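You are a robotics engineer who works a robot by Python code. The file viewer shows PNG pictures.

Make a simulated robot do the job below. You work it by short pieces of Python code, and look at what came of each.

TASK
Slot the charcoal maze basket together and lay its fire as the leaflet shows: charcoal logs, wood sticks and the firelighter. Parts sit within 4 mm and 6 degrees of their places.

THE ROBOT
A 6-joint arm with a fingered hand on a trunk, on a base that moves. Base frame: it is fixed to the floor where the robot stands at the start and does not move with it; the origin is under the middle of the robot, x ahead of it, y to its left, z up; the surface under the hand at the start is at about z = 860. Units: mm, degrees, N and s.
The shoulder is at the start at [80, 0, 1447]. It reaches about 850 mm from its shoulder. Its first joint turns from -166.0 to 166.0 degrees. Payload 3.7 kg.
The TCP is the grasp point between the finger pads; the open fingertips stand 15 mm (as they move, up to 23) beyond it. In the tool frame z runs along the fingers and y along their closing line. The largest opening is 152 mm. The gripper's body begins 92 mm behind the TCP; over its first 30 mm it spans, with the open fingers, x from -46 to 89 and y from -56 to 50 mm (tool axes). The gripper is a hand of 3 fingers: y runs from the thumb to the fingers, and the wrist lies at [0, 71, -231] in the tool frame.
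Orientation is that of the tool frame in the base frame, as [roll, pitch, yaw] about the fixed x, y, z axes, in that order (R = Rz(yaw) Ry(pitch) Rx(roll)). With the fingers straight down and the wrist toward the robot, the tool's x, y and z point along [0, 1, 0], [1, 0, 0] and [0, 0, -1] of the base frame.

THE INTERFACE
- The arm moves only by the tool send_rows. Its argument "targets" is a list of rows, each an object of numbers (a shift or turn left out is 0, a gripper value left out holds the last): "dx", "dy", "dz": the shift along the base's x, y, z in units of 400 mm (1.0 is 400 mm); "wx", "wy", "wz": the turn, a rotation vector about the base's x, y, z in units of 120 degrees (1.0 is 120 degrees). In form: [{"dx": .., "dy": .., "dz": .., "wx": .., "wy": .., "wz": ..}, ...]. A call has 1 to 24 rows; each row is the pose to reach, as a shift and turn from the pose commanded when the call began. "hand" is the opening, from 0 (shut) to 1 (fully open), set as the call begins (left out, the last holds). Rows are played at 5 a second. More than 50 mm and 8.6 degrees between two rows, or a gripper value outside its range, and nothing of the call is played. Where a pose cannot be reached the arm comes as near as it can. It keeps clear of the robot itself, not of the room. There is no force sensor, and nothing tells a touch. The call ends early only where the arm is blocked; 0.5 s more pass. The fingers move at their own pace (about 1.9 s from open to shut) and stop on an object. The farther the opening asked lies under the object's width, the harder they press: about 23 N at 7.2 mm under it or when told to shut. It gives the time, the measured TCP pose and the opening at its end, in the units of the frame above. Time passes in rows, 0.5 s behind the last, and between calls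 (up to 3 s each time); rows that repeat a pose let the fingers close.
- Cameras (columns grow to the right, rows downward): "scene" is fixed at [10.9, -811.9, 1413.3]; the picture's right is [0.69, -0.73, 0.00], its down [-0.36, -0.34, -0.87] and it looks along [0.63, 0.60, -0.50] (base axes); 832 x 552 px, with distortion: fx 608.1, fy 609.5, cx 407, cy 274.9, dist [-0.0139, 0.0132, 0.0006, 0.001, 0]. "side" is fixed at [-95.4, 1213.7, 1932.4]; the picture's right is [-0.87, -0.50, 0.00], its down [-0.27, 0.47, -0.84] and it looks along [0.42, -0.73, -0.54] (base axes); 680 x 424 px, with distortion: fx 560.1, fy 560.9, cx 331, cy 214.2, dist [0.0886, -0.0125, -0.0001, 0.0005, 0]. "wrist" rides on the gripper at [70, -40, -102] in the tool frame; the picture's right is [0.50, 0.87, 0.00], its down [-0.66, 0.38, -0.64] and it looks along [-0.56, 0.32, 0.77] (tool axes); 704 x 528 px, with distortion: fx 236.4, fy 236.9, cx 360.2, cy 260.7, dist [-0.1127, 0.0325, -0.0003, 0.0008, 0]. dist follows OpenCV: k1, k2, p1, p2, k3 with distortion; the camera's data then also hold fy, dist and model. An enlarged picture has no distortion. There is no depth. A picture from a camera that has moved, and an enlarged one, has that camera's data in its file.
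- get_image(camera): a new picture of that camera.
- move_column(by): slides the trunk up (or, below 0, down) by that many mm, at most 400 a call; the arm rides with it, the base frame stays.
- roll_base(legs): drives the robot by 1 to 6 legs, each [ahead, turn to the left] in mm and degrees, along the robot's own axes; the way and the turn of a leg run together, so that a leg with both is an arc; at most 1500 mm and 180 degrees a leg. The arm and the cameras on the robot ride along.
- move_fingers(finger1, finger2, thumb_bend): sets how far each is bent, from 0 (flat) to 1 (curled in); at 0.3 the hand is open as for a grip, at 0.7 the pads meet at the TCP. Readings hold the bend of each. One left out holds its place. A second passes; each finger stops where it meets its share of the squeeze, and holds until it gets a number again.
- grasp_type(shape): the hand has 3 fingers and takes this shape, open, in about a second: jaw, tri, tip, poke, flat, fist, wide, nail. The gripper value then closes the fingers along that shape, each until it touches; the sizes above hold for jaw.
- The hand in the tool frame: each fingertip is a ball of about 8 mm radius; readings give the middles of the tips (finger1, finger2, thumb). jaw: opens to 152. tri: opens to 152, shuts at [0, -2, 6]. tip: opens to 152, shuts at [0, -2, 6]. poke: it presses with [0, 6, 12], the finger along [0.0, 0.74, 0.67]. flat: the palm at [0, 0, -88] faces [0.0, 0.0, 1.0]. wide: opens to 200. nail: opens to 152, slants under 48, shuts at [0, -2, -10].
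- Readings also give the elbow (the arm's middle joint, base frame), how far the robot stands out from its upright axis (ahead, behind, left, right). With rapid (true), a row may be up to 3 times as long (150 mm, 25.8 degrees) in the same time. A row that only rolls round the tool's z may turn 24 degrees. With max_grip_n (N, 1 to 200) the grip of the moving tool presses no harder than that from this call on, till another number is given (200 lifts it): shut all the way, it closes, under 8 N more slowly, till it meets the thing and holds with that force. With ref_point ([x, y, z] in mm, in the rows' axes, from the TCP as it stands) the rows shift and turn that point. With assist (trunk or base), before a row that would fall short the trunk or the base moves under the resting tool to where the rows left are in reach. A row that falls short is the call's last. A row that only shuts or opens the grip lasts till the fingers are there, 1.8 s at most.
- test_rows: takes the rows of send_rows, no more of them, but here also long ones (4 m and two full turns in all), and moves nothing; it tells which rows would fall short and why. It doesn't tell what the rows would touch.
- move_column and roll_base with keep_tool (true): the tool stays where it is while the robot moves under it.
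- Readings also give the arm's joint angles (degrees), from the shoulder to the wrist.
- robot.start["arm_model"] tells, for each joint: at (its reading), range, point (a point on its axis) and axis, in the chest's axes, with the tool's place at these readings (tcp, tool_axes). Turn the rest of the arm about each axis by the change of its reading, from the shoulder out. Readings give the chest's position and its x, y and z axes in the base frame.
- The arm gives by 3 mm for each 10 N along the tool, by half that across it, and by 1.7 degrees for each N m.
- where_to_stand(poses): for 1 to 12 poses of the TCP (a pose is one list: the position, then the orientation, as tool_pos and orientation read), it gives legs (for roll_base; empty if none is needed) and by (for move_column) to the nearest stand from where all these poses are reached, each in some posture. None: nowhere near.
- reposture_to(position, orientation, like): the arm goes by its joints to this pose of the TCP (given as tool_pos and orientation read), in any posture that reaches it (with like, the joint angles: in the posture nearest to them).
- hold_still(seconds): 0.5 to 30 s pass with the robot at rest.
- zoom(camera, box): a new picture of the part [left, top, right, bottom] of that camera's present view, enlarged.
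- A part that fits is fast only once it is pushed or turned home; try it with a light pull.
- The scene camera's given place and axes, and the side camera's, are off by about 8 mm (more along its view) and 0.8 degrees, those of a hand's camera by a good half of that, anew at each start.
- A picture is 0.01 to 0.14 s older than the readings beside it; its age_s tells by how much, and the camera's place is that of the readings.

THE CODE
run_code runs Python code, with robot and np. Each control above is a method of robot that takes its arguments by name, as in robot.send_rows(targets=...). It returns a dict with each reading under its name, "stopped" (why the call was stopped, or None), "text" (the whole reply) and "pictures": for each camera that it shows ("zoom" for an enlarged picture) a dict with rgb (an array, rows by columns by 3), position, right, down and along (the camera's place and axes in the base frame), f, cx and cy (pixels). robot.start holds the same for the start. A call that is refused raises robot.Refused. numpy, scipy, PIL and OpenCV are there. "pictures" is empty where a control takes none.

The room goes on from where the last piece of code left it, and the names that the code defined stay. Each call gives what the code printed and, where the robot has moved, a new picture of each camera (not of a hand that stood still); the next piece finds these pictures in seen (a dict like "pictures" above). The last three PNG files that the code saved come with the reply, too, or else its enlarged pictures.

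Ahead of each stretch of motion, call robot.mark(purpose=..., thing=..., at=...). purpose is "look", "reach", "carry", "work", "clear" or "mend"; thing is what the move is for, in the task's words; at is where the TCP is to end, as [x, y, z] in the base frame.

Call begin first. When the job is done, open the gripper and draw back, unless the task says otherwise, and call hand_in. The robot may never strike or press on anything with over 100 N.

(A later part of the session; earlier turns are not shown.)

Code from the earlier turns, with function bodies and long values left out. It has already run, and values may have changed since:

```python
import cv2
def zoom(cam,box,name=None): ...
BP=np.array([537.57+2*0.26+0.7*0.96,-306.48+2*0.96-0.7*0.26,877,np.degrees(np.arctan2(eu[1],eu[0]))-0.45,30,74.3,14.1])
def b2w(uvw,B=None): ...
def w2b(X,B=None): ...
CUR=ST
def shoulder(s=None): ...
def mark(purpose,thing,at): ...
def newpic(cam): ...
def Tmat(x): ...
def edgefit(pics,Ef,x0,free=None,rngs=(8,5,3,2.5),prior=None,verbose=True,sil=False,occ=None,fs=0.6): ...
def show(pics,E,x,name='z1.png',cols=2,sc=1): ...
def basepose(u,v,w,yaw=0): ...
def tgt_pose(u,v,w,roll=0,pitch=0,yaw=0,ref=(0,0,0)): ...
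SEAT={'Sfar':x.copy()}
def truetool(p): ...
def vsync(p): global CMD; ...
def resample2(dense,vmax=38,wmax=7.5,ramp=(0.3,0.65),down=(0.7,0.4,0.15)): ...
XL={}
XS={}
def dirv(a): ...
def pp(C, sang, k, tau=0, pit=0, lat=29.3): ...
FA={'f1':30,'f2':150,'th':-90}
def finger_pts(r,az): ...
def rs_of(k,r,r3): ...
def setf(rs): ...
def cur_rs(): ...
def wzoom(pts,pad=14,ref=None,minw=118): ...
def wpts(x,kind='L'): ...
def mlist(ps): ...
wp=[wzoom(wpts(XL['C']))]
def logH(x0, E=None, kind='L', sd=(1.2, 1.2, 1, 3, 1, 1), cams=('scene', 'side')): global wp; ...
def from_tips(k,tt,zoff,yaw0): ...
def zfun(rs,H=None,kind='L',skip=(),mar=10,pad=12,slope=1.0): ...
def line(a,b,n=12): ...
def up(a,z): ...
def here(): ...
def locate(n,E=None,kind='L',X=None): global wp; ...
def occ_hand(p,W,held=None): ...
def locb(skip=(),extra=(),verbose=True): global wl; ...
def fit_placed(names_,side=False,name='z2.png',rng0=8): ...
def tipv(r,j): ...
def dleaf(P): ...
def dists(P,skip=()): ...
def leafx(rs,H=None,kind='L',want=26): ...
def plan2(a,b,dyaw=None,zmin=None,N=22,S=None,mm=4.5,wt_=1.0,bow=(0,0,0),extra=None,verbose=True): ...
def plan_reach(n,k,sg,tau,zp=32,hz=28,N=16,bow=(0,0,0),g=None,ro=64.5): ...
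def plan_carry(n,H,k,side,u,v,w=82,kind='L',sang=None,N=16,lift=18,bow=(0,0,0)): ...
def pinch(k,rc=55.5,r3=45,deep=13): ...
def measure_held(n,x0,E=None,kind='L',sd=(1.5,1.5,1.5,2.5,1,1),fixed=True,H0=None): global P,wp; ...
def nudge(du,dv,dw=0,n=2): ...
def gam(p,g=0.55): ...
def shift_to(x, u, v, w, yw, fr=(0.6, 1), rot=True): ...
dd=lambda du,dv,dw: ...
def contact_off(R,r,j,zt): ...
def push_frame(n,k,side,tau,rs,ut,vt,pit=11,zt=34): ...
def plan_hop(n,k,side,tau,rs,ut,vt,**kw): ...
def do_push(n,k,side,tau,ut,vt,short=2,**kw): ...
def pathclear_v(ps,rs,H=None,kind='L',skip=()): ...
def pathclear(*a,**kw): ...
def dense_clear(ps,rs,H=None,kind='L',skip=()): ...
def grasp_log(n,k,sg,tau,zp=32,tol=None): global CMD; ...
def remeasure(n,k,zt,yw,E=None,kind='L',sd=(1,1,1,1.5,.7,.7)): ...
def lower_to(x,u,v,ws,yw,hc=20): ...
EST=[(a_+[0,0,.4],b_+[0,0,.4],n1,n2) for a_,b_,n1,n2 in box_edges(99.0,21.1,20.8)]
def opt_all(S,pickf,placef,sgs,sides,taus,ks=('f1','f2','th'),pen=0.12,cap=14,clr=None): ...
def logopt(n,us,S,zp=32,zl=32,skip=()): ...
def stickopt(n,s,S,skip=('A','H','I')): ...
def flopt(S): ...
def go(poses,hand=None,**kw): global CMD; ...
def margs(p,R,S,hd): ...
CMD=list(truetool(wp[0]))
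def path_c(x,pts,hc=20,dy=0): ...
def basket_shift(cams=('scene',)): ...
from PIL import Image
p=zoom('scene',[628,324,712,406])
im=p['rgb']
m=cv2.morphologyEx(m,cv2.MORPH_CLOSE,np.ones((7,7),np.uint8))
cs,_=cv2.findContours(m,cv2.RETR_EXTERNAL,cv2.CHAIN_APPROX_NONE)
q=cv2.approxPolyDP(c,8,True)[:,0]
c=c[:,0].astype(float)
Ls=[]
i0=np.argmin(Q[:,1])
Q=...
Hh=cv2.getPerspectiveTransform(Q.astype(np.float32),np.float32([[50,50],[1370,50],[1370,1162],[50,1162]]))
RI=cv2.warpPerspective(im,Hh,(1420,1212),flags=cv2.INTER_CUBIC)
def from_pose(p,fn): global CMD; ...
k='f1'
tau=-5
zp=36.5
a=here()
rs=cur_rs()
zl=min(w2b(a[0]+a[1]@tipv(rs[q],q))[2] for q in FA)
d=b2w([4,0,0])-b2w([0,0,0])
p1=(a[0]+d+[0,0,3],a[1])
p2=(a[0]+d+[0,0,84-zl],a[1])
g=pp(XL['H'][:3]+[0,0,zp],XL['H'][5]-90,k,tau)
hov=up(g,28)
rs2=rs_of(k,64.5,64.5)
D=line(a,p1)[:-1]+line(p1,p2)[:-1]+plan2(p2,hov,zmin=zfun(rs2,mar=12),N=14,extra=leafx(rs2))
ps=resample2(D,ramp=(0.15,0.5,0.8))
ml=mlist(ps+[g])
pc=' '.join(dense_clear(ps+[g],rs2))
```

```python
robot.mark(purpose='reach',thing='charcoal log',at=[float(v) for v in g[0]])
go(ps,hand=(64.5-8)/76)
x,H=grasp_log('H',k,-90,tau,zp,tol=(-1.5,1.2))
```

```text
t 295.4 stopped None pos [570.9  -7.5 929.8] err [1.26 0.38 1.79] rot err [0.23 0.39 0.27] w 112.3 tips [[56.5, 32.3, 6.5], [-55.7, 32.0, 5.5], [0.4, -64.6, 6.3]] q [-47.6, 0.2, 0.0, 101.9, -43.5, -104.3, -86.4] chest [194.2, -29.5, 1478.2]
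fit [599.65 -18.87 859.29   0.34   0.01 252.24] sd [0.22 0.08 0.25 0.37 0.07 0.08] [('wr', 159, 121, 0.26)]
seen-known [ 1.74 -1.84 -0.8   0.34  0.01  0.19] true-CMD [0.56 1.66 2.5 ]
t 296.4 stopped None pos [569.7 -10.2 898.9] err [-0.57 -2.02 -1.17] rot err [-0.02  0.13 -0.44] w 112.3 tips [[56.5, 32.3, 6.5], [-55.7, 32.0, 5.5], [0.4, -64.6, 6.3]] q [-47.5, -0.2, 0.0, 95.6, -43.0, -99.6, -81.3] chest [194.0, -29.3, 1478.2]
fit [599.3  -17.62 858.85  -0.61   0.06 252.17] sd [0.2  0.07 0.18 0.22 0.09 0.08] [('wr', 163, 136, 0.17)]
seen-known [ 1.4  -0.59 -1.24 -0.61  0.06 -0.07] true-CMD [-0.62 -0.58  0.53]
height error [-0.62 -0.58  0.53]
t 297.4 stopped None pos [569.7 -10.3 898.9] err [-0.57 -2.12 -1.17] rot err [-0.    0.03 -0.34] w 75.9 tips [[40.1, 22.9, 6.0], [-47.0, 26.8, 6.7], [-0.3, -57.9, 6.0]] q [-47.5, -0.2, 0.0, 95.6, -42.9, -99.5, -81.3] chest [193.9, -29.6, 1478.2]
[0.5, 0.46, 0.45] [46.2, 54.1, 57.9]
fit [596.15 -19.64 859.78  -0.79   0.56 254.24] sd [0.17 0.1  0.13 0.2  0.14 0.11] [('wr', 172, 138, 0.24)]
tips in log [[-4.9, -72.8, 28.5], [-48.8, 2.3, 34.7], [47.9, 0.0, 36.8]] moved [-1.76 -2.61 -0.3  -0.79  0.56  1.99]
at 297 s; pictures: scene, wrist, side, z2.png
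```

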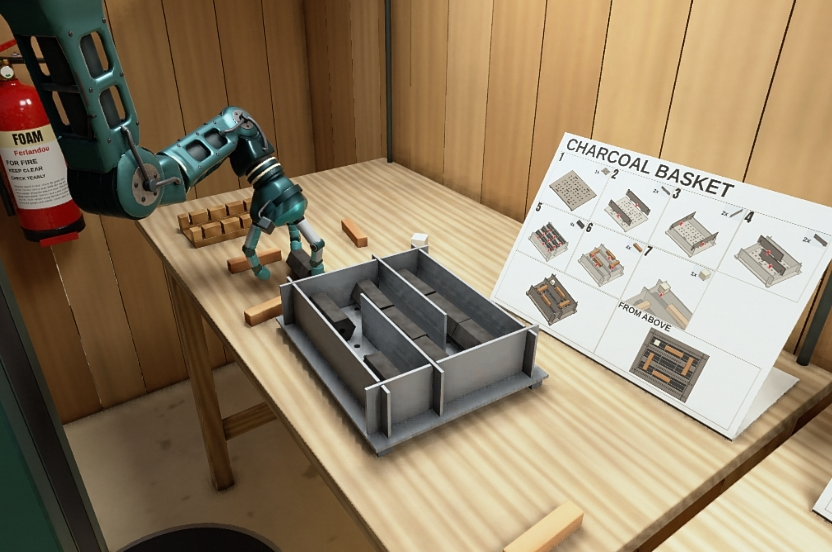

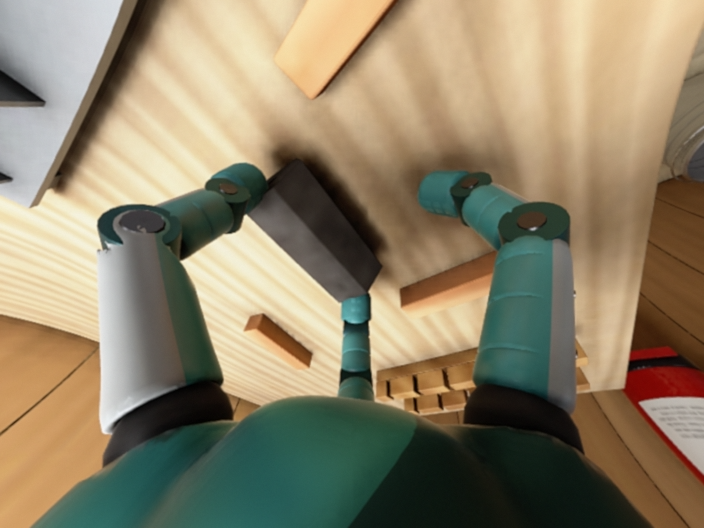

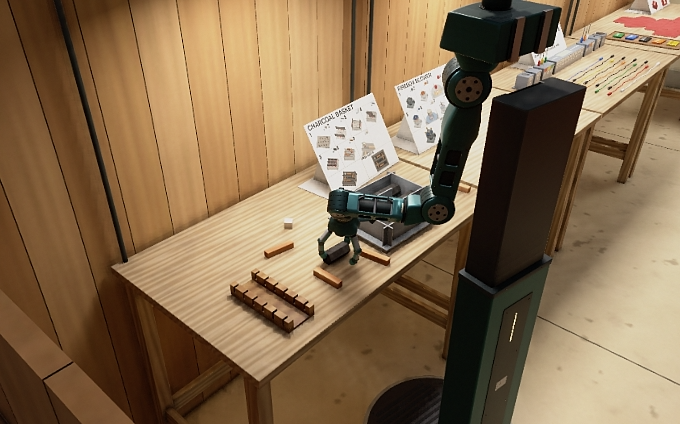

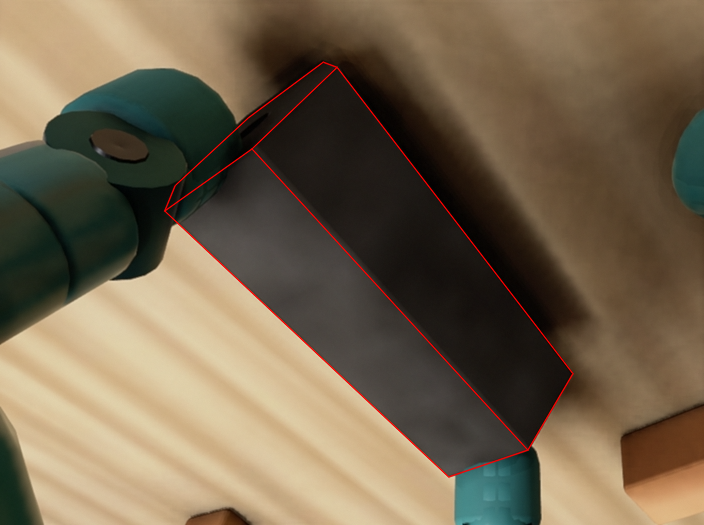

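```python
vsync(wp[0])
yw,b,ps,ok=plan_carry('H',H,k,-1,1.6,-75,w=76); print(ok)
if ok:
    robot.mark(purpose='carry',thing='charcoal log',at=[float(v) for v in b[0]])
    go(ps)
    x=tgt_pose(1.6,-75,76,yaw=yw); x,H=remeasure('H',k,35.7,yw)
```

```text
plan dyaw -0 max tilt 5.9 min margin 7.8 len 325 nfev 10 cost 1.9
180 13 [14, 12, 10, 9, 8, 9, 13, 10, 8, 7, 8, 10, 10]
tabl:0 tabl:7 tabl:23 a:35 Ep:33 Ep:14 Ep:16 Ep:24 Ep:23 D180:23 D180:22 D180:21 Snea:20
True
t 300.4 stopped None pos [ 446.3 -272.7  994.7] err [-1.42 -0.7  -0.55] rot err [ 0.22 -0.02  0.53] w 75.4 tips [[40.1, 22.9, 6.0], [-47.0, 26.8, 6.7], [-0.3, -57.9, 6.0]] q [20.6, -14.7, 0.0, 130.5, -20.3, -77.1, -146.0] chest [194.1, -29.7, 1478.2]
fit [ 474.34 -282.62  956.03    3.77   -0.58  253.56] sd [0.14 0.1  0.16 0.19 0.13 0.09] [('wr', 173, 122, 0.17)]
scene says [0.38 0.21]
rel [  2.14 -73.98  75.95   3.77  -0.58 179.65] centre [  2.35 -75.3   95.9 ] dc [ 0.9 -1.2  0.2 -0.1 -0.  -0. ] true-CMD [-0.37  0.58 -0.8 ] tips in part [[-3.7, -72.4, 32.6], [-48.7, 2.3, 34.7], [48.0, 1.6, 35.2]]
at 300 s; pictures: scene, wrist, side, z1.png
```

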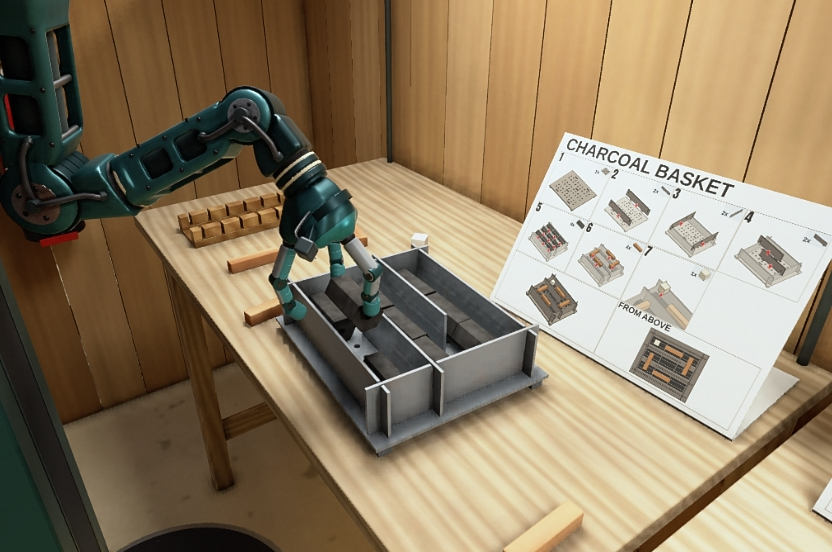

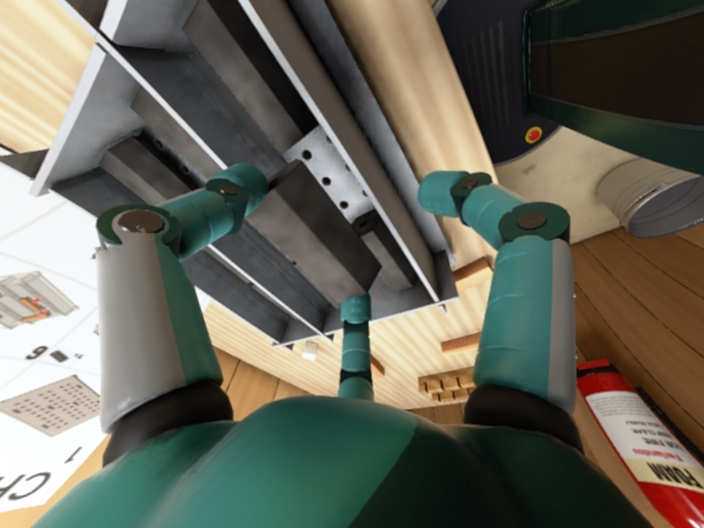

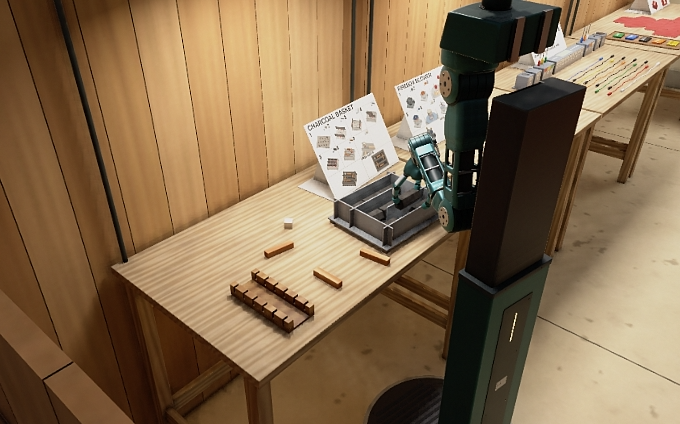

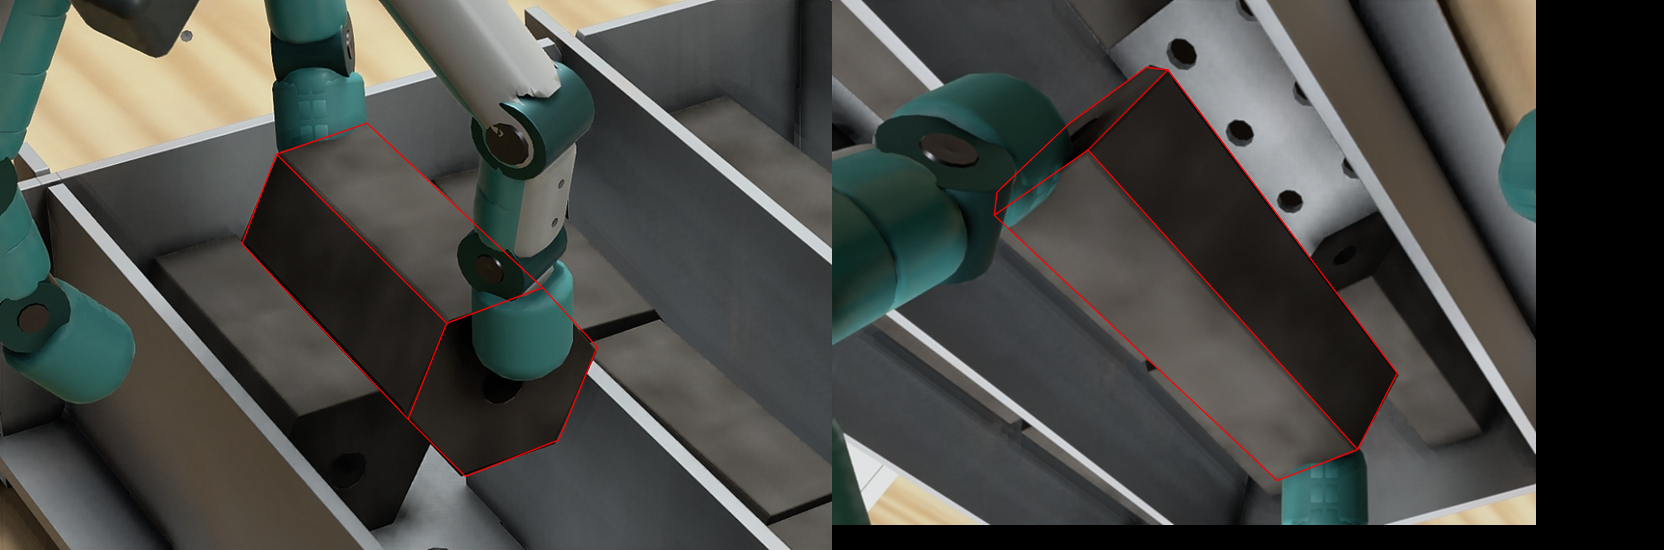

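```python
lower_to(x,1.7,-75.4,[68,54,45],yw)
x=tgt_pose(1.7,-75.4,45,yaw=yw); x,H=remeasure('H',k,35,yw)
```

```text
t 301.3 stopped None pos [ 445.7 -274.8  963. ] err [-1.74 -2.2  -1.35] rot err [ 0.22 -0.02  0.53] w 75.4 tips [[40.1, 22.9, 6.0], [-47.0, 26.8, 6.7], [-0.3, -57.9, 6.0]] q [21.0, -16.1, 0.0, 124.3, -20.9, -69.9, -143.6] chest [194.0, -29.6, 1478.2]
fit [ 472.99 -284.2   923.6     3.77   -0.63  253.48] sd [0.14 0.09 0.13 0.18 0.12 0.1 ] [('wr', 172, 129, 0.14)]
scene says [0.2  0.18]
rel [  0.24 -74.84  43.51   3.77  -0.63 179.57] centre [  0.47 -76.15  63.47] dc [ 1.5 -1.1 -0.6 -0.1  0.1  0. ] true-CMD [-1.43 -0.33 -2.31] tips in part [[-3.7, -72.4, 32.7], [-48.7, 2.3, 34.6], [48.0, 1.6, 35.2]]
at 301 s; pictures: scene, wrist, side, z1.png
```

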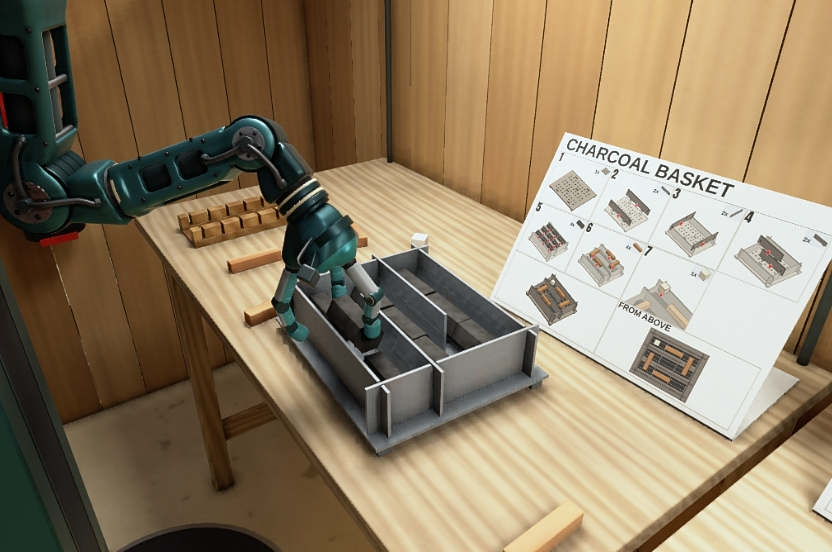

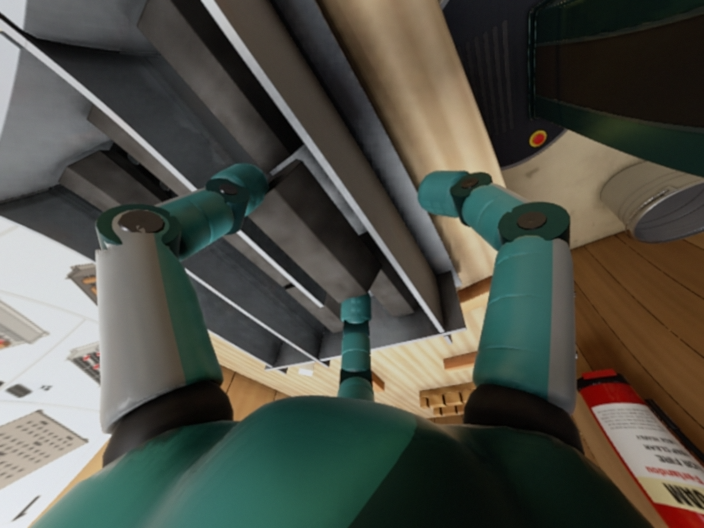

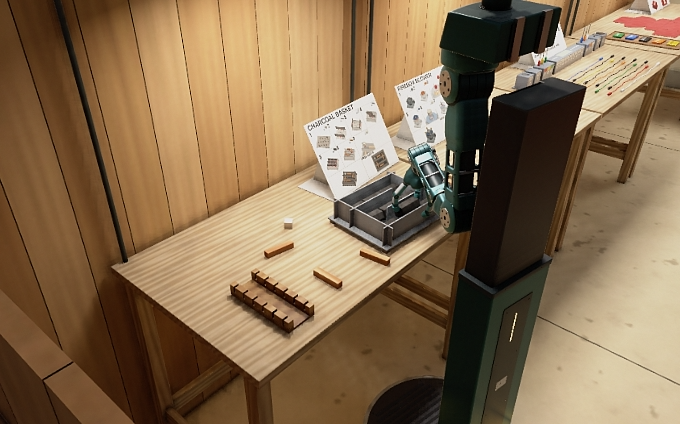

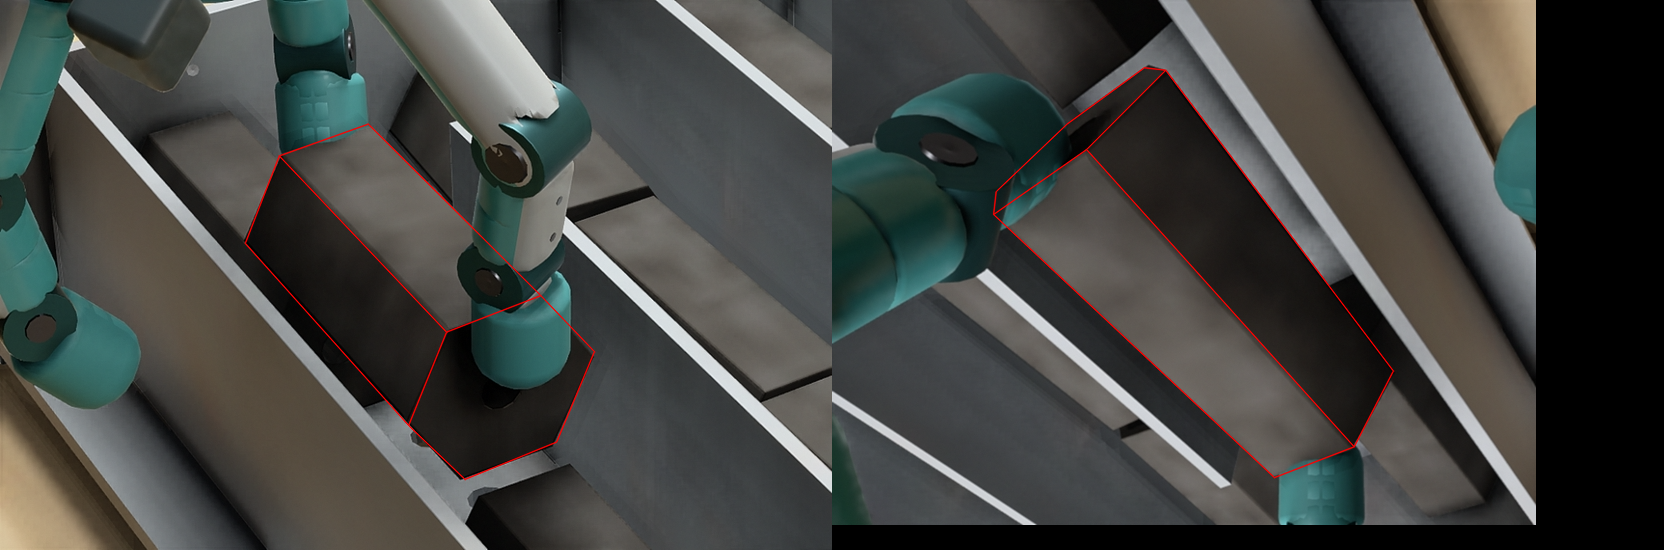

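```python
lower_to(x,1.4,-75.5,[38,27,18,14.5],yw)
x=tgt_pose(1.4,-75.5,14.5,yaw=yw); x,H=remeasure('H',k,35,yw)
tt=truetool(wp[0]); print([w2b(tt[0]+tt[1]@np.array(t)).round(1) for t in CUR['fingertips']])
```

```text
t 302.4 stopped None pos [ 448.1 -274.1  934.5] err [-0.22 -2.21 -0.88] rot err [ 0.22 -0.02  0.53] w 75.4 tips [[40.1, 22.9, 6.0], [-47.0, 26.8, 6.7], [-0.3, -57.9, 6.0]] q [20.5, -16.7, 0.0, 118.5, -22.2, -64.1, -140.5] chest [193.9, -29.6, 1478.2]
fit [ 473.76 -282.83  895.62    1.55   -0.73  253.46] sd [0.31 0.09 0.21 0.25 0.11 0.1 ] [('wr', 172, 91, 0.05)]
scene says [-0.77  0.18]
rel [  1.78 -74.48  15.53   1.55  -0.73 179.55] centre [  2.04 -75.02  35.53] dc [ 1.  -0.5 -0.3  0.1 -0.   0.1] true-CMD [-0.36  0.14 -1.25] tips in part [[-3.8, -72.4, 29.9], [-48.7, 2.2, 34.7], [48.0, 1.4, 35.3]]
[array([   6.5, -147.7,   43.4]), array([ 50.9, -72.9,  49.7]), array([-45.8, -74.4,  51.5])]
at 302 s; pictures: scene, wrist, side, z1.png
```

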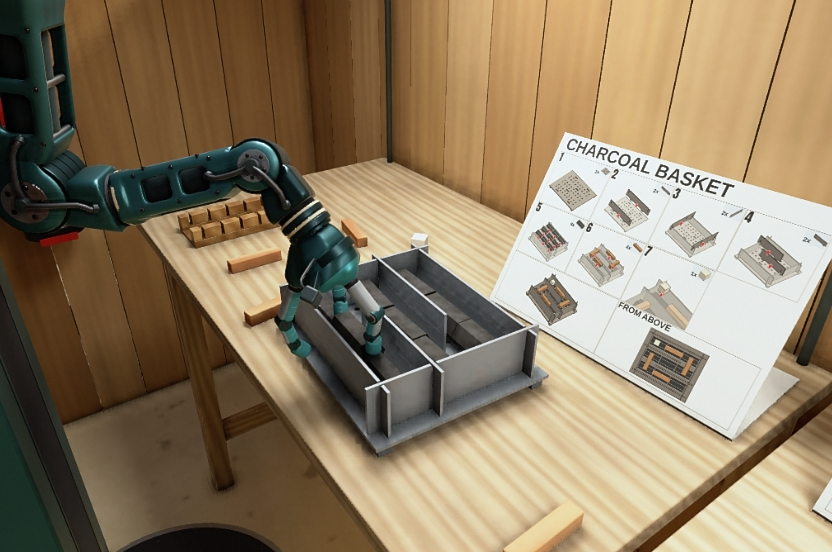

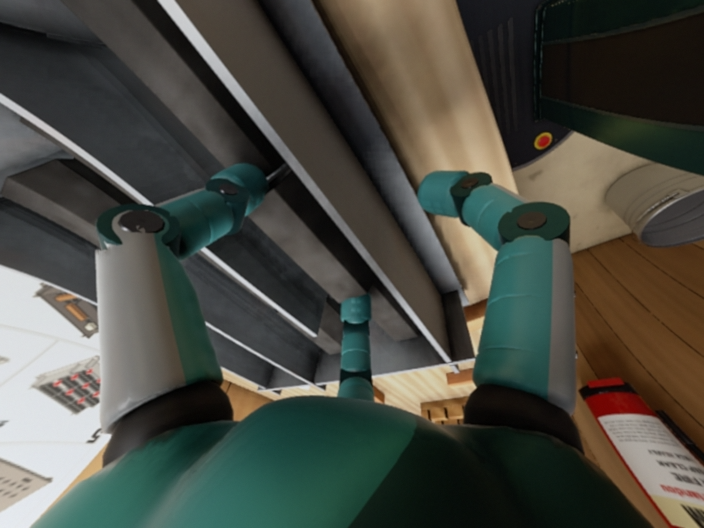

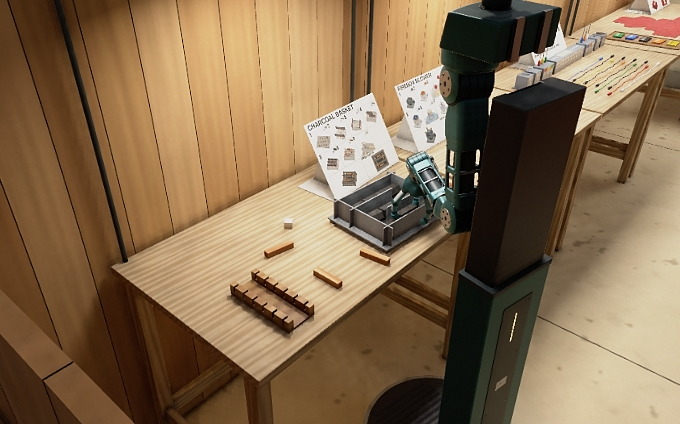

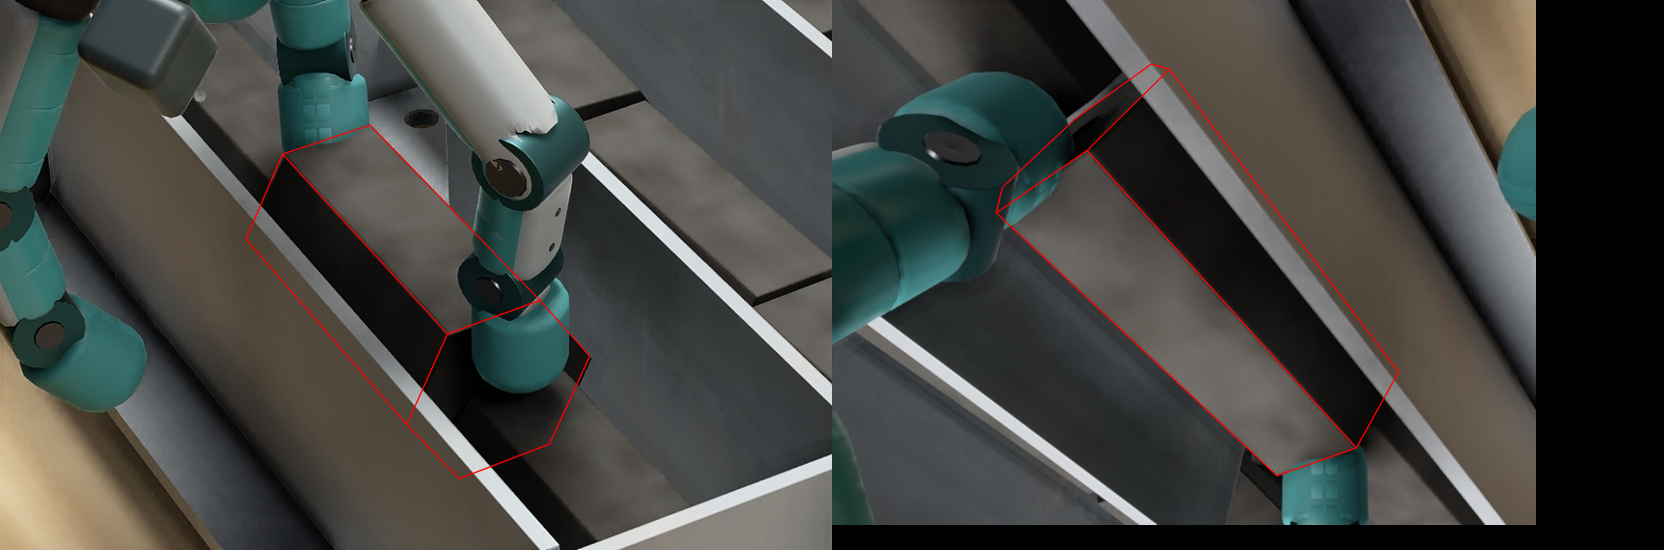

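```python
rs=cur_rs()
robot.mark(purpose='clear',thing='charcoal log',at=[float(v) for v in here()[0]])
setf({'f2':rs['f2']+6,'th':rs['th']+6})
XL['H']=basepose(0,-74,0,180)
fit_placed(['H','A','I'])
```

```text
t 303.6 stopped None pos [ 448.5 -273.5  933.6] err [ 0.18 -1.61 -1.78] rot err [ 0.13 -0.04  0.52] w 82.9 tips [[40.1, 22.9, 6.0], [-53.1, 31.0, 5.5], [-0.4, -65.7, 5.4]] q [20.5, -16.7, 0.0, 118.4, -22.2, -63.9, -140.4] chest [193.9, -29.5, 1478.2]
[0.5, 0.42, 0.42] [46.2, 61.5, 65.7]
fit [ 475.13 -286.32  880.08    0.      0.    254.99] sd [0.04 0.08 0.08] [('sc', 143, 51, 0.49), ('wr', 147, 76, 0.29)]
H [  -1.2   -72.19 -178.92]
fit [ 449.75 -369.24  880.08    0.      0.    253.83] sd [0.05 0.12 0.11] [('sc', 160, 31, 0.19), ('wr', 115, 70, 0.21)]
A [-87.91 -73.6  179.92]
fit [ 498.72 -196.21  880.08    0.      0.     74.41] sd [0.05 0.09 0.1 ] [('sc', 134, 27, 0.55), ('wr', 160, 58, 0.2)]
I [ 91.92 -74.5    0.5 ]
at 304 s; pictures: scene, wrist, side, z2.png
```

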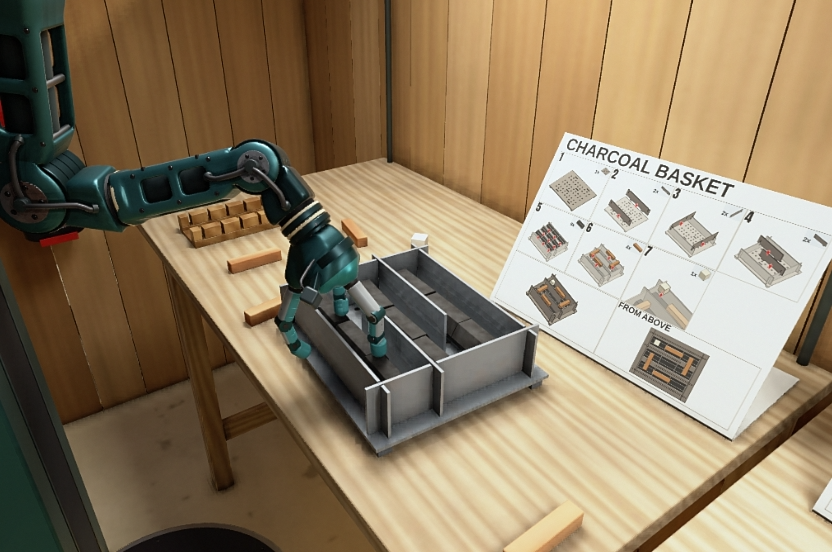

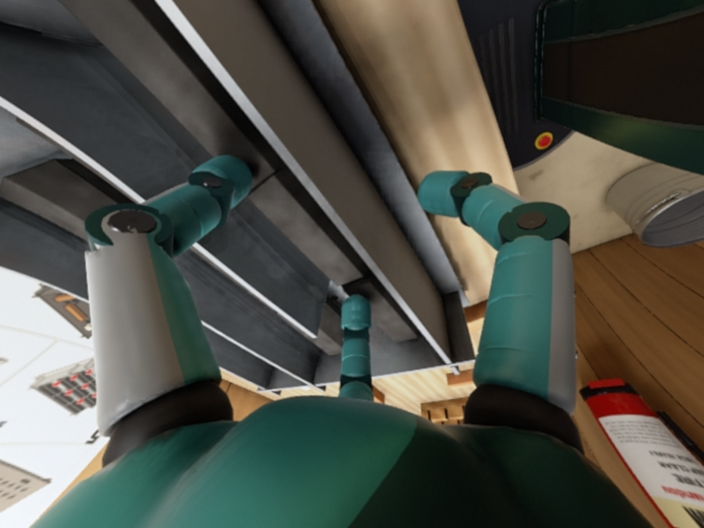

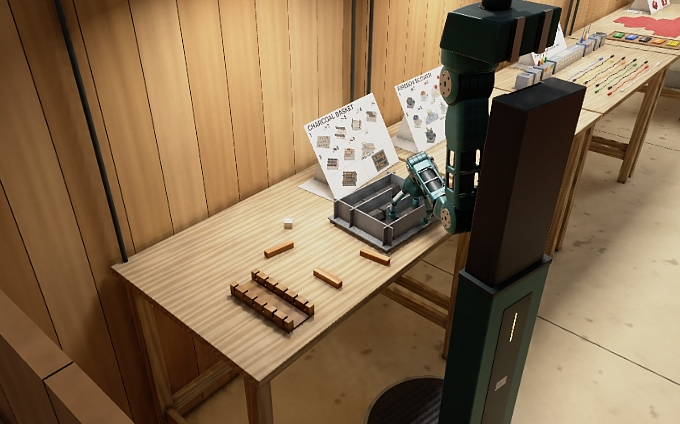

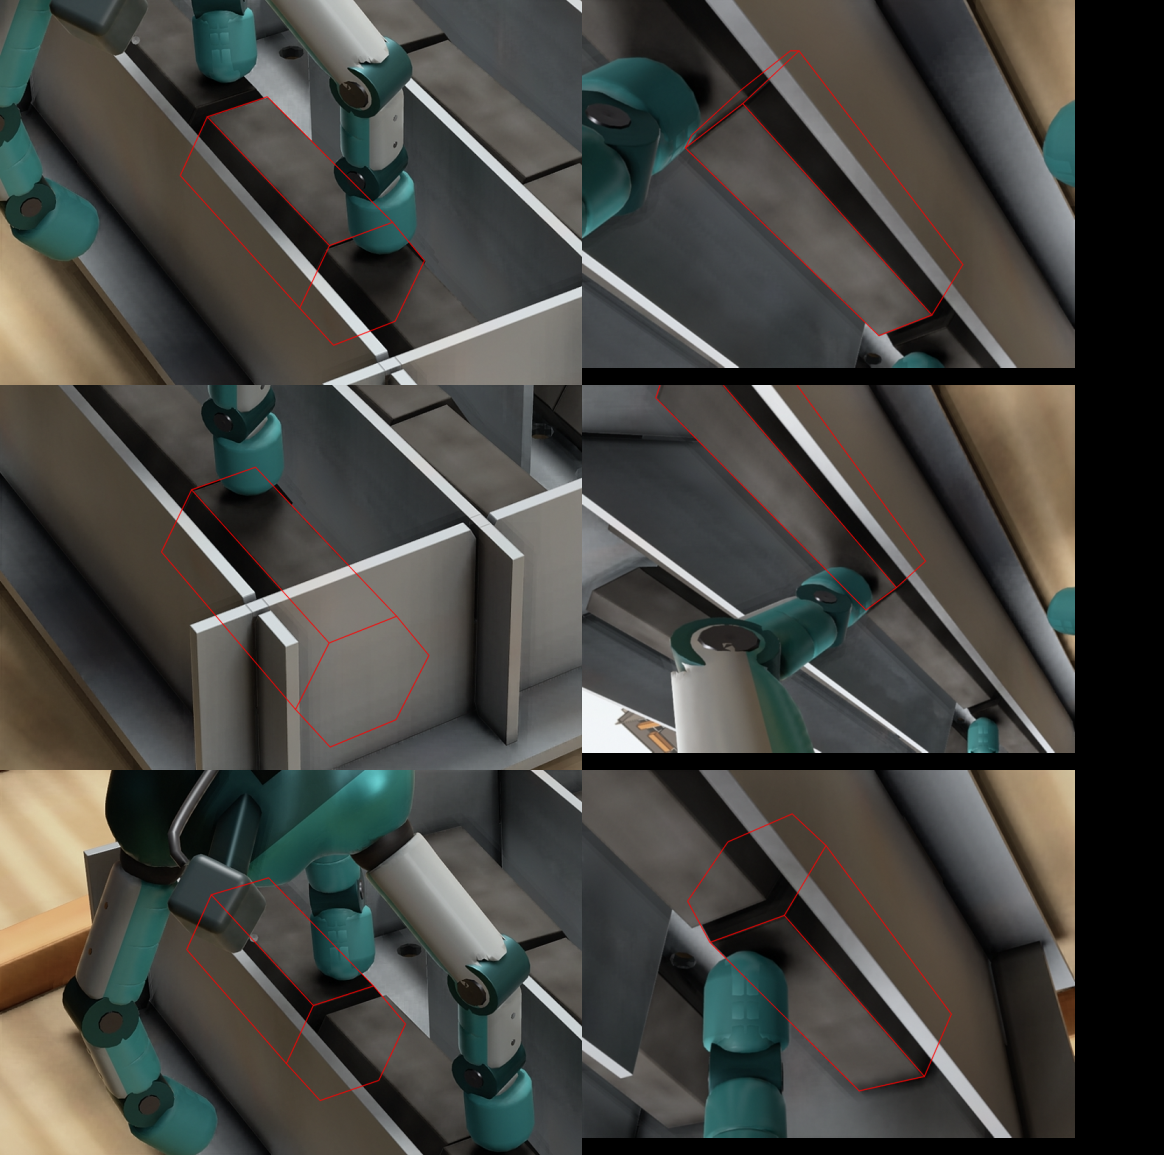

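```python
S0=shoulder()[0]
for n,s in (('a','Cp'),('b','Cp'),('a','Ln'),('b','Ln'),('a','Lf'),('b','Lf'),('c','Lf'),('c','Ln'),('d','Cm'),('a','Cm'),('d','Ln')):
    r=stickopt(n,s,S0,skip=()); print(n,s,r if not isinstance(r,list) else r[:3])
for r in (63.5,66,68,70,72):
    print(r,[pathclear([pp(b2w([95,-37,z]),BP[3],'f2',0,lat=32.7) for z in (55,58,65,75)],rs_of('f2',r,50))], finger_pts(r,0)[0][:4].round(1).tolist())
```

```text
a Cp (8.7, 'f2', -90, 0, 0, 8, 19)
b Cp (14.0, 'f2', -90, 0, 0, 18, 19)
a Ln (1.5, 'f2', -90, -90, 6, 7, 2)
b Ln (11.2, 'f2', -90, -90, 22, 24, 13)
a Lf (7.8, 'f2', -90, -90, 0, 8, 7)
b Lf (11.6, 'f2', -90, -90, 20, 25, 14)
c Lf (-15.9, 'th', -90, 90, 18, 14, -13)
c Ln (-30.5, 'th', -90, 90, 0, 0, -29)
d Cm (-9,)
a Cm (-6.3, 'f2', -90, 180, 0, 8, -6)
d Ln (-9,)
63.5 ['D0:5 D0:5 D0:6 D0:7'] [[65.2, 0.0, 6.0], [65.8, 0.0, -5.6], [66.4, 0.0, -17.3], [66.1, 0.0, -29.1]]
66 ['D0:3 D0:3 D0:4 D0:5'] [[67.7, 0.0, 6.0], [67.9, 0.0, -5.6], [68.0, 0.0, -17.3], [67.5, 0.0, -29.2]]
68 ['D0:2 D0:2 D0:3 D0:4'] [[69.7, 0.0, 6.0], [69.5, 0.0, -5.6], [69.4, 0.0, -17.3], [68.6, 0.0, -29.2]]
70 ['D0:0 D0:0 D0:1 D0:2'] [[71.7, 0.0, 6.0], [71.2, 0.0, -5.6], [70.7, 0.0, -17.3], [69.7, 0.0, -29.1]]
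72 ['D0:-1 D0:-1 D0:-1 D0:1'] [[73.7, 0.0, 6.0], [72.9, 0.0, -5.6], [72.0, 0.0, -17.2], [70.9, 0.0, -29.1]]
at 304 s; pictures: none, as the robot has not moved
```

```python
def plan_from_basket(g,rs2,zt=84,hz=28,N=14,back=(0,0),bow=(0,0,0),dyaw=None):
    a=here(); rs=cur_rs(); zl=min(w2b(a[0]+a[1]@tipv(rs[q],q))[2] for q in FA); d=b2w([back[0],back[1],0])-b2w([0,0,0])
    p2=(a[0]+d+[0,0,max(5,zt-zl)],a[1]); hov=up(g,hz)
    D=line(a,p2)[:-1]+plan2(p2,hov,zmin=zfun(rs2,mar=12),N=N,extra=leafx(rs2),bow=bow,dyaw=dyaw); ps=resample2(D,ramp=(0.15,0.5,0.8))
    ml=mlist(ps+[g]); pc=' '.join(dense_clear(ps+[g],rs2)); print(len(ps),ml); print(pc); print([w2b(p[0]).round(0).astype(int).tolist() for p in ps]); return ps
vsync(wl[0])
n='a'; k='f2'; sg=-90; tau=0; zp=15.5
g=pp(XS[n][:3]+[0,0,zp],XS[n][5]+sg,k,tau,lat=32.7); rs2=rs_of(k,72,72)
ps=plan_from_basket(g,rs2)
```

```text
plan dyaw 44 max tilt 5.9 min margin 5.8 len 277 nfev 9 cost 3.0
12 [8, 9, 8, 6, 6, 5, 7, 8, 8, 8, 8, 8, 8]
I:3 I:12 D180:20 D180:27 Ep:26 D180:34 Ep:32 Ep:15 Ep:16 a:31 a:21 a:17 a:5
[[5, -102, 58], [5, -102, 77], [16, -101, 98], [51, -96, 107], [87, -93, 114], [124, -94, 116], [159, -99, 109], [190, -108, 92], [214, -118, 66], [229, -124, 46], [236, -128, 34], [239, -129, 30]]
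at 304 s; pictures: none, as the robot has not moved
```

```python
robot.mark(purpose='reach',thing='wood stick',at=[float(v) for v in g[0]])
go(ps,hand=(72-8)/76)
x,tt=locate(n,E=EST,kind='S',X=XS[n])
```

```text
t 306.4 stopped None pos [484.5 -40.2 908.4] err [-2.64 -0.66 -1.18] rot err [ 0.06  0.08 -0.09] w 125.5 tips [[62.6, 36.5, 6.7], [-63.1, 36.3, 6.0], [-0.3, -72.1, 5.5]] q [-42.8, -21.7, 0.0, 117.8, -33.1, -73.3, -122.1] chest [193.8, -29.5, 1478.2]
fit [486.28 -72.2  861.05  -0.87  -0.01 175.85] sd [0.06 0.05 0.16 0.11 0.11 0.05] [('wr', 170, 133, 0.28)]
seen-known [ 1.65 -0.05  0.97 -0.87 -0.01  0.26] true-CMD [-2.89  1.36  0.03]
at 306 s; pictures: scene, wrist, side, z2.png
```

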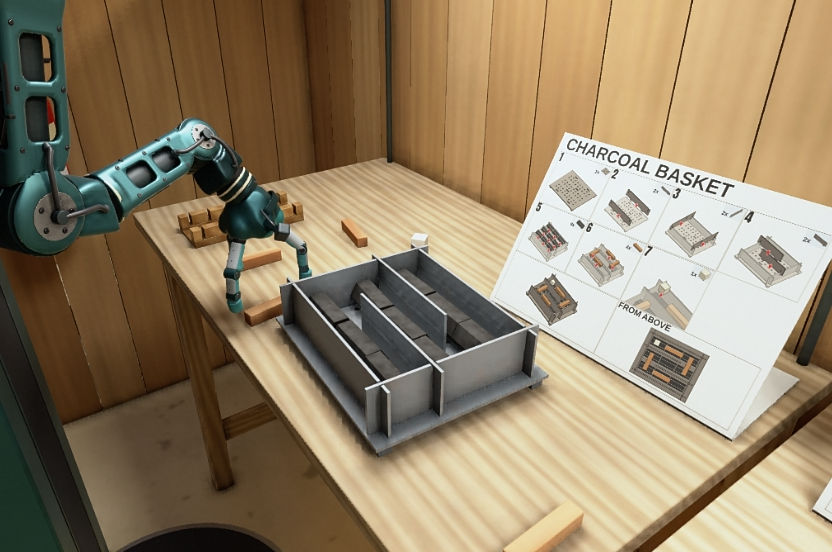

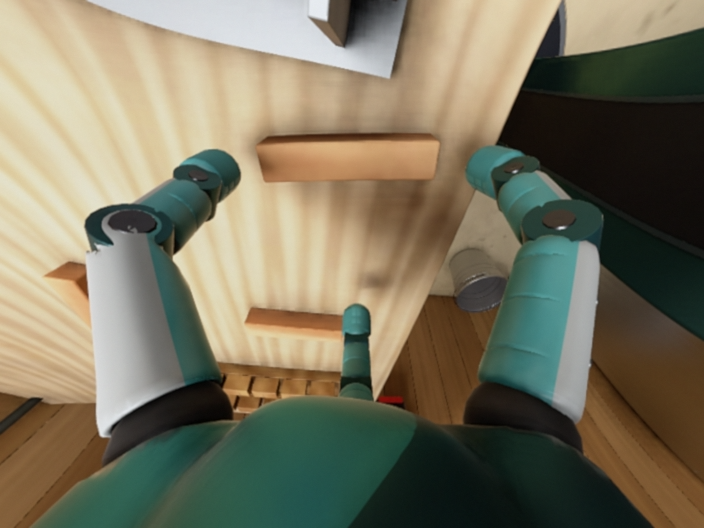

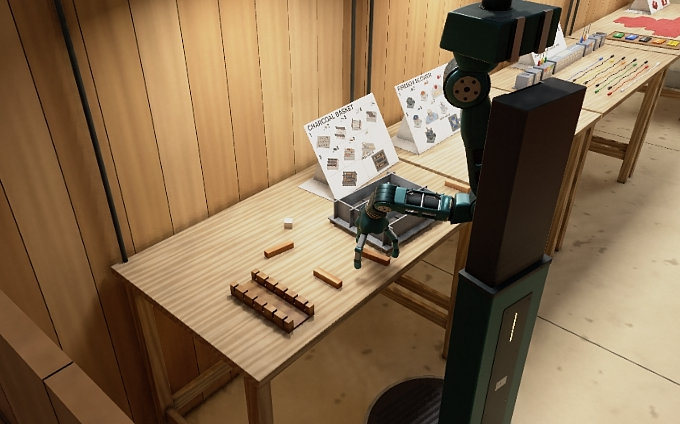

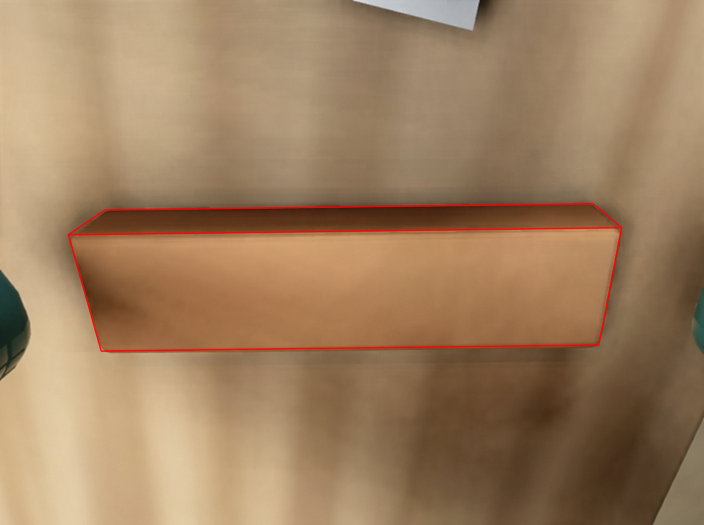

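```python
def grasp_stick(n,k,sg,tau,zp=15.5,lat=33.3,r3=50,tol=2.0,loc=None):
    global CMD
    x,tt=loc or locate(n,E=EST,kind='S',X=XS[n]); d=(x-XS[n])[:3]; assert np.abs(d).max()<7 and abs(x[5]-XS[n][5])<4
    CMD=[tt[0]-d,tt[1]]; XS[n][5]=x[5]
    g=pp(XS[n][:3]+[0,0,zp],XS[n][5]+sg,k,tau,lat=lat); mark('reach','wood stick',g[0]); go([up(g,z) for z in (19,8,2,0)])
    x,tt=locate(n,E=EST,kind='S',X=XS[n]); e=tt[0]-(x-XS[n])[:3]-g[0]; print('error',e)
    if max(abs(e[2]),abs(e@dirv(XS[n][5]+90)),abs(e@dirv(XS[n][5]))/2)>tol: go([(CMD[0]-e,CMD[1])])
    pinch(k,rc=63.6,r3=r3)
    tt=truetool(newpic('wrist')); x0=from_tips(k,tt,zp,XS[n][5]); x,H=logH(x0,E=EST,kind='S',sd=(1,1,1,1.5,.7,.7)); tt=truetool(wp[0]); Rp,tp=Tmat(x)
    print('tips in stick',(((np.array(CUR['fingertips'])@tt[1].T+tt[0])-tp)@Rp).round(1).tolist(),'moved',x-XS[n]); show(wp,EST,x,'z2.png',cols=1); return x,H
x,H=grasp_stick(n,k,sg,tau,loc=(x,tt))
```

```text
t 307.4 stopped None pos [487.4 -42.1 882.7] err [ 0.36 -3.17  1.12] rot err [ 0.06  0.08 -0.35] w 125.5 tips [[62.6, 36.5, 6.7], [-63.1, 36.3, 6.0], [-0.3, -72.1, 5.5]] q [-41.8, -21.0, 0.0, 111.7, -33.7, -68.2, -119.9] chest [193.9, -29.5, 1478.2]
fit [486.32 -72.59 860.04  -1.37   0.01 175.56] sd [0.06 0.05 0.13 0.13 0.11 0.05] [('wr', 171, 118, 0.33)]
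seen-known [ 1.69 -0.45 -0.04 -1.37  0.01 -0.29] true-CMD [-0.07 -1.7   2.09]
error [-0.07 -1.7   2.09]
t 308.0 stopped None pos [487.3 -40.6 881.9] err [ 0.2  -3.37  2.41] rot err [-0.03  0.14 -0.35] w 125.5 tips [[62.6, 36.5, 6.7], [-63.1, 36.3, 6.0], [-0.3, -72.1, 5.5]] q [-42.5, -20.7, 0.0, 111.0, -34.1, -68.2, -119.0] chest [194.0, -29.4, 1478.2]
t 309.1 stopped None pos [487.2 -40.5 881.9] err [ 0.1  -3.27  2.41] rot err [ 0.06  0.08 -0.35] w 96.5 tips [[53.9, 31.7, 7.1], [-45.4, 25.9, 5.9], [0.1, -65.5, 4.3]] q [-42.4, -20.7, 0.0, 111.0, -34.0, -68.1, -119.1] chest [193.9, -29.5, 1478.2]
[0.42, 0.47, 0.42] [62.5, 52.3, 65.5]
fit [488.33 -71.59 859.66  -0.67   2.54 173.47] sd [0.07 0.06 0.13 0.13 0.6  0.19] [('wr', 172, 132, 0.34)]
tips in stick [[55.2, 0.0, 16.0], [3.4, -84.9, 14.2], [-55.9, -1.7, 14.0]] moved [ 3.7   0.55 -0.43 -0.67  2.54 -2.37]
at 309 s; pictures: scene, wrist, side, z2.png
```

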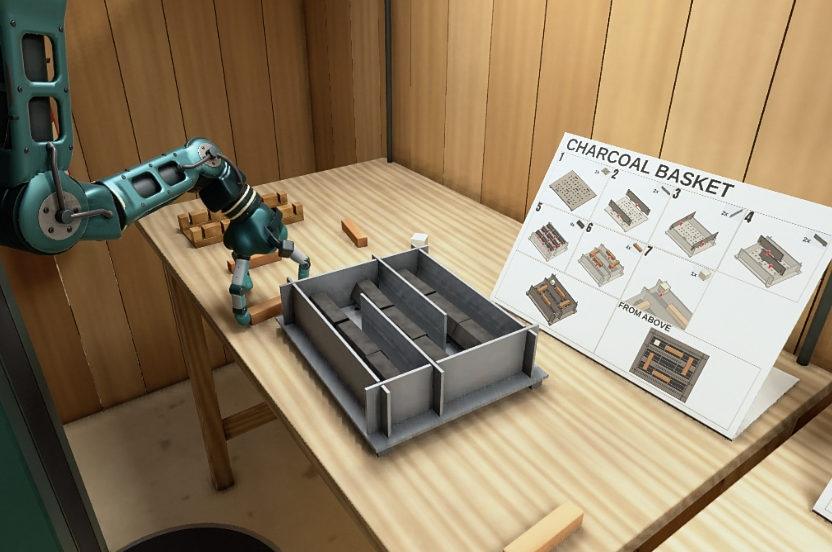

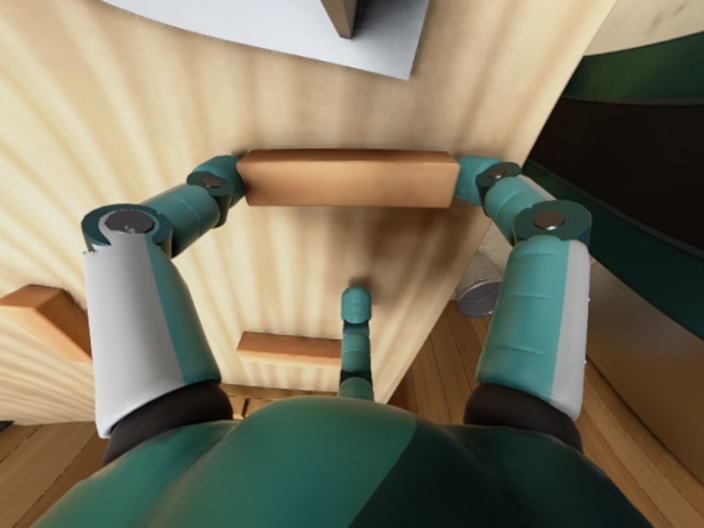

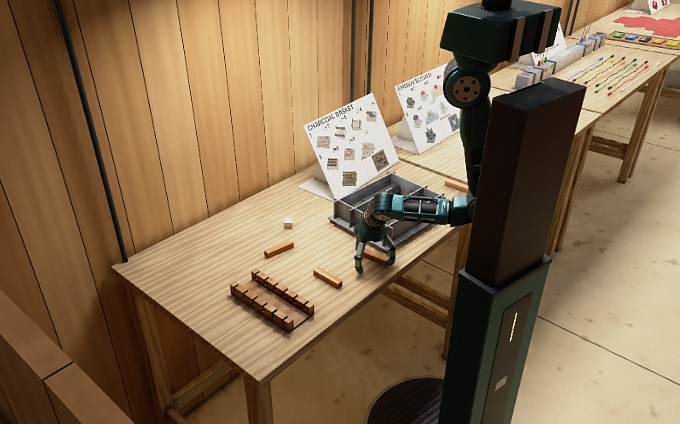

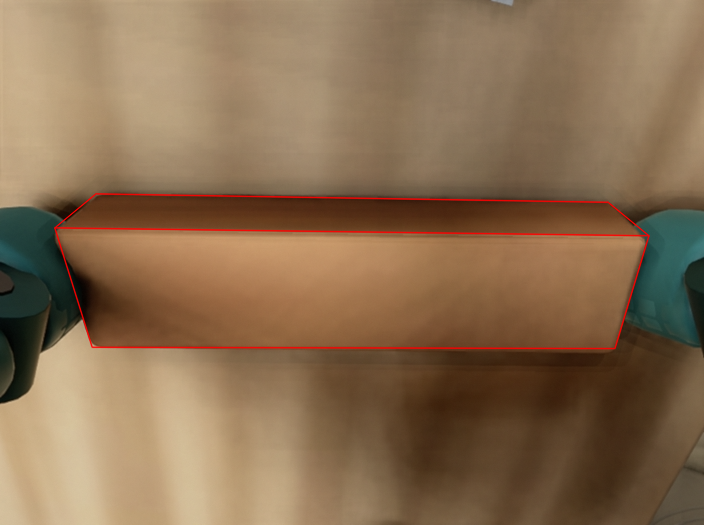

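```python
def stickH(x0,E=None,kind='S'):
    global wp
    E=E or EST; wp=[wzoom(wpts(x0,kind))]; x1=x0.copy(); x1[4]=0
    x=edgefit(wp,lambda y:E,x1,rngs=(5,3,2.5),prior=lambda y:y[4:5]/0.05,occ=occ_hand); tt=truetool(wp[0]); Rp,tp=Tmat(x); H=(tt[1].T@Rp,(tp-tt[0])@tt[1])
    print('tips in part',(((np.array(CUR['fingertips'])@tt[1].T+tt[0])-tp)@Rp).round(1).tolist()); return x,H
x,H=stickH(x); show(wp,EST,x,'z2.png',cols=1)
tt=truetool(wp[0]); CMD=[tt[0]-np.array([1.7,-0.4,0]),tt[1]]
yw,b,ps,ok=plan_carry(n,H,k,0,95,-37,w=80,kind='S',sang=BP[3],lift=16); print(ok); print([w2b(p[0]).round(0).astype(int).tolist() for p in ps])
```

```text
fit [489.38 -72.33 862.04  -0.95   0.01 174.22] sd [0.08 0.07 0.13 0.16 0.06 0.05] [('wr', 172, 135, 0.32)]
tips in part [[57.0, -1.3, 11.1], [4.1, -85.6, 11.2], [-54.1, -1.7, 14.0]]
plan dyaw -10 max tilt 0.8 min margin 8.8 len 300 nfev 11 cost 4.6
90 12 [8, 9, 11, 14, 19, 16, 16, 17, 15, 14, 14, 14]
tabl:3 tabl:10 tabl:27 tabl:52 Snea:74 Snea:80 Snea:55 Snea:36 Ep:25 Ep:19 Snea:19 Snea:18
True
[[240, -129, 6], [243, -128, 20], [257, -124, 43], [275, -118, 75], [286, -107, 109], [272, -89, 134], [238, -74, 133], [204, -63, 124], [170, -53, 113], [147, -46, 105], [133, -42, 100], [128, -40, 98]]
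at 309 s; pictures: z2.png
```

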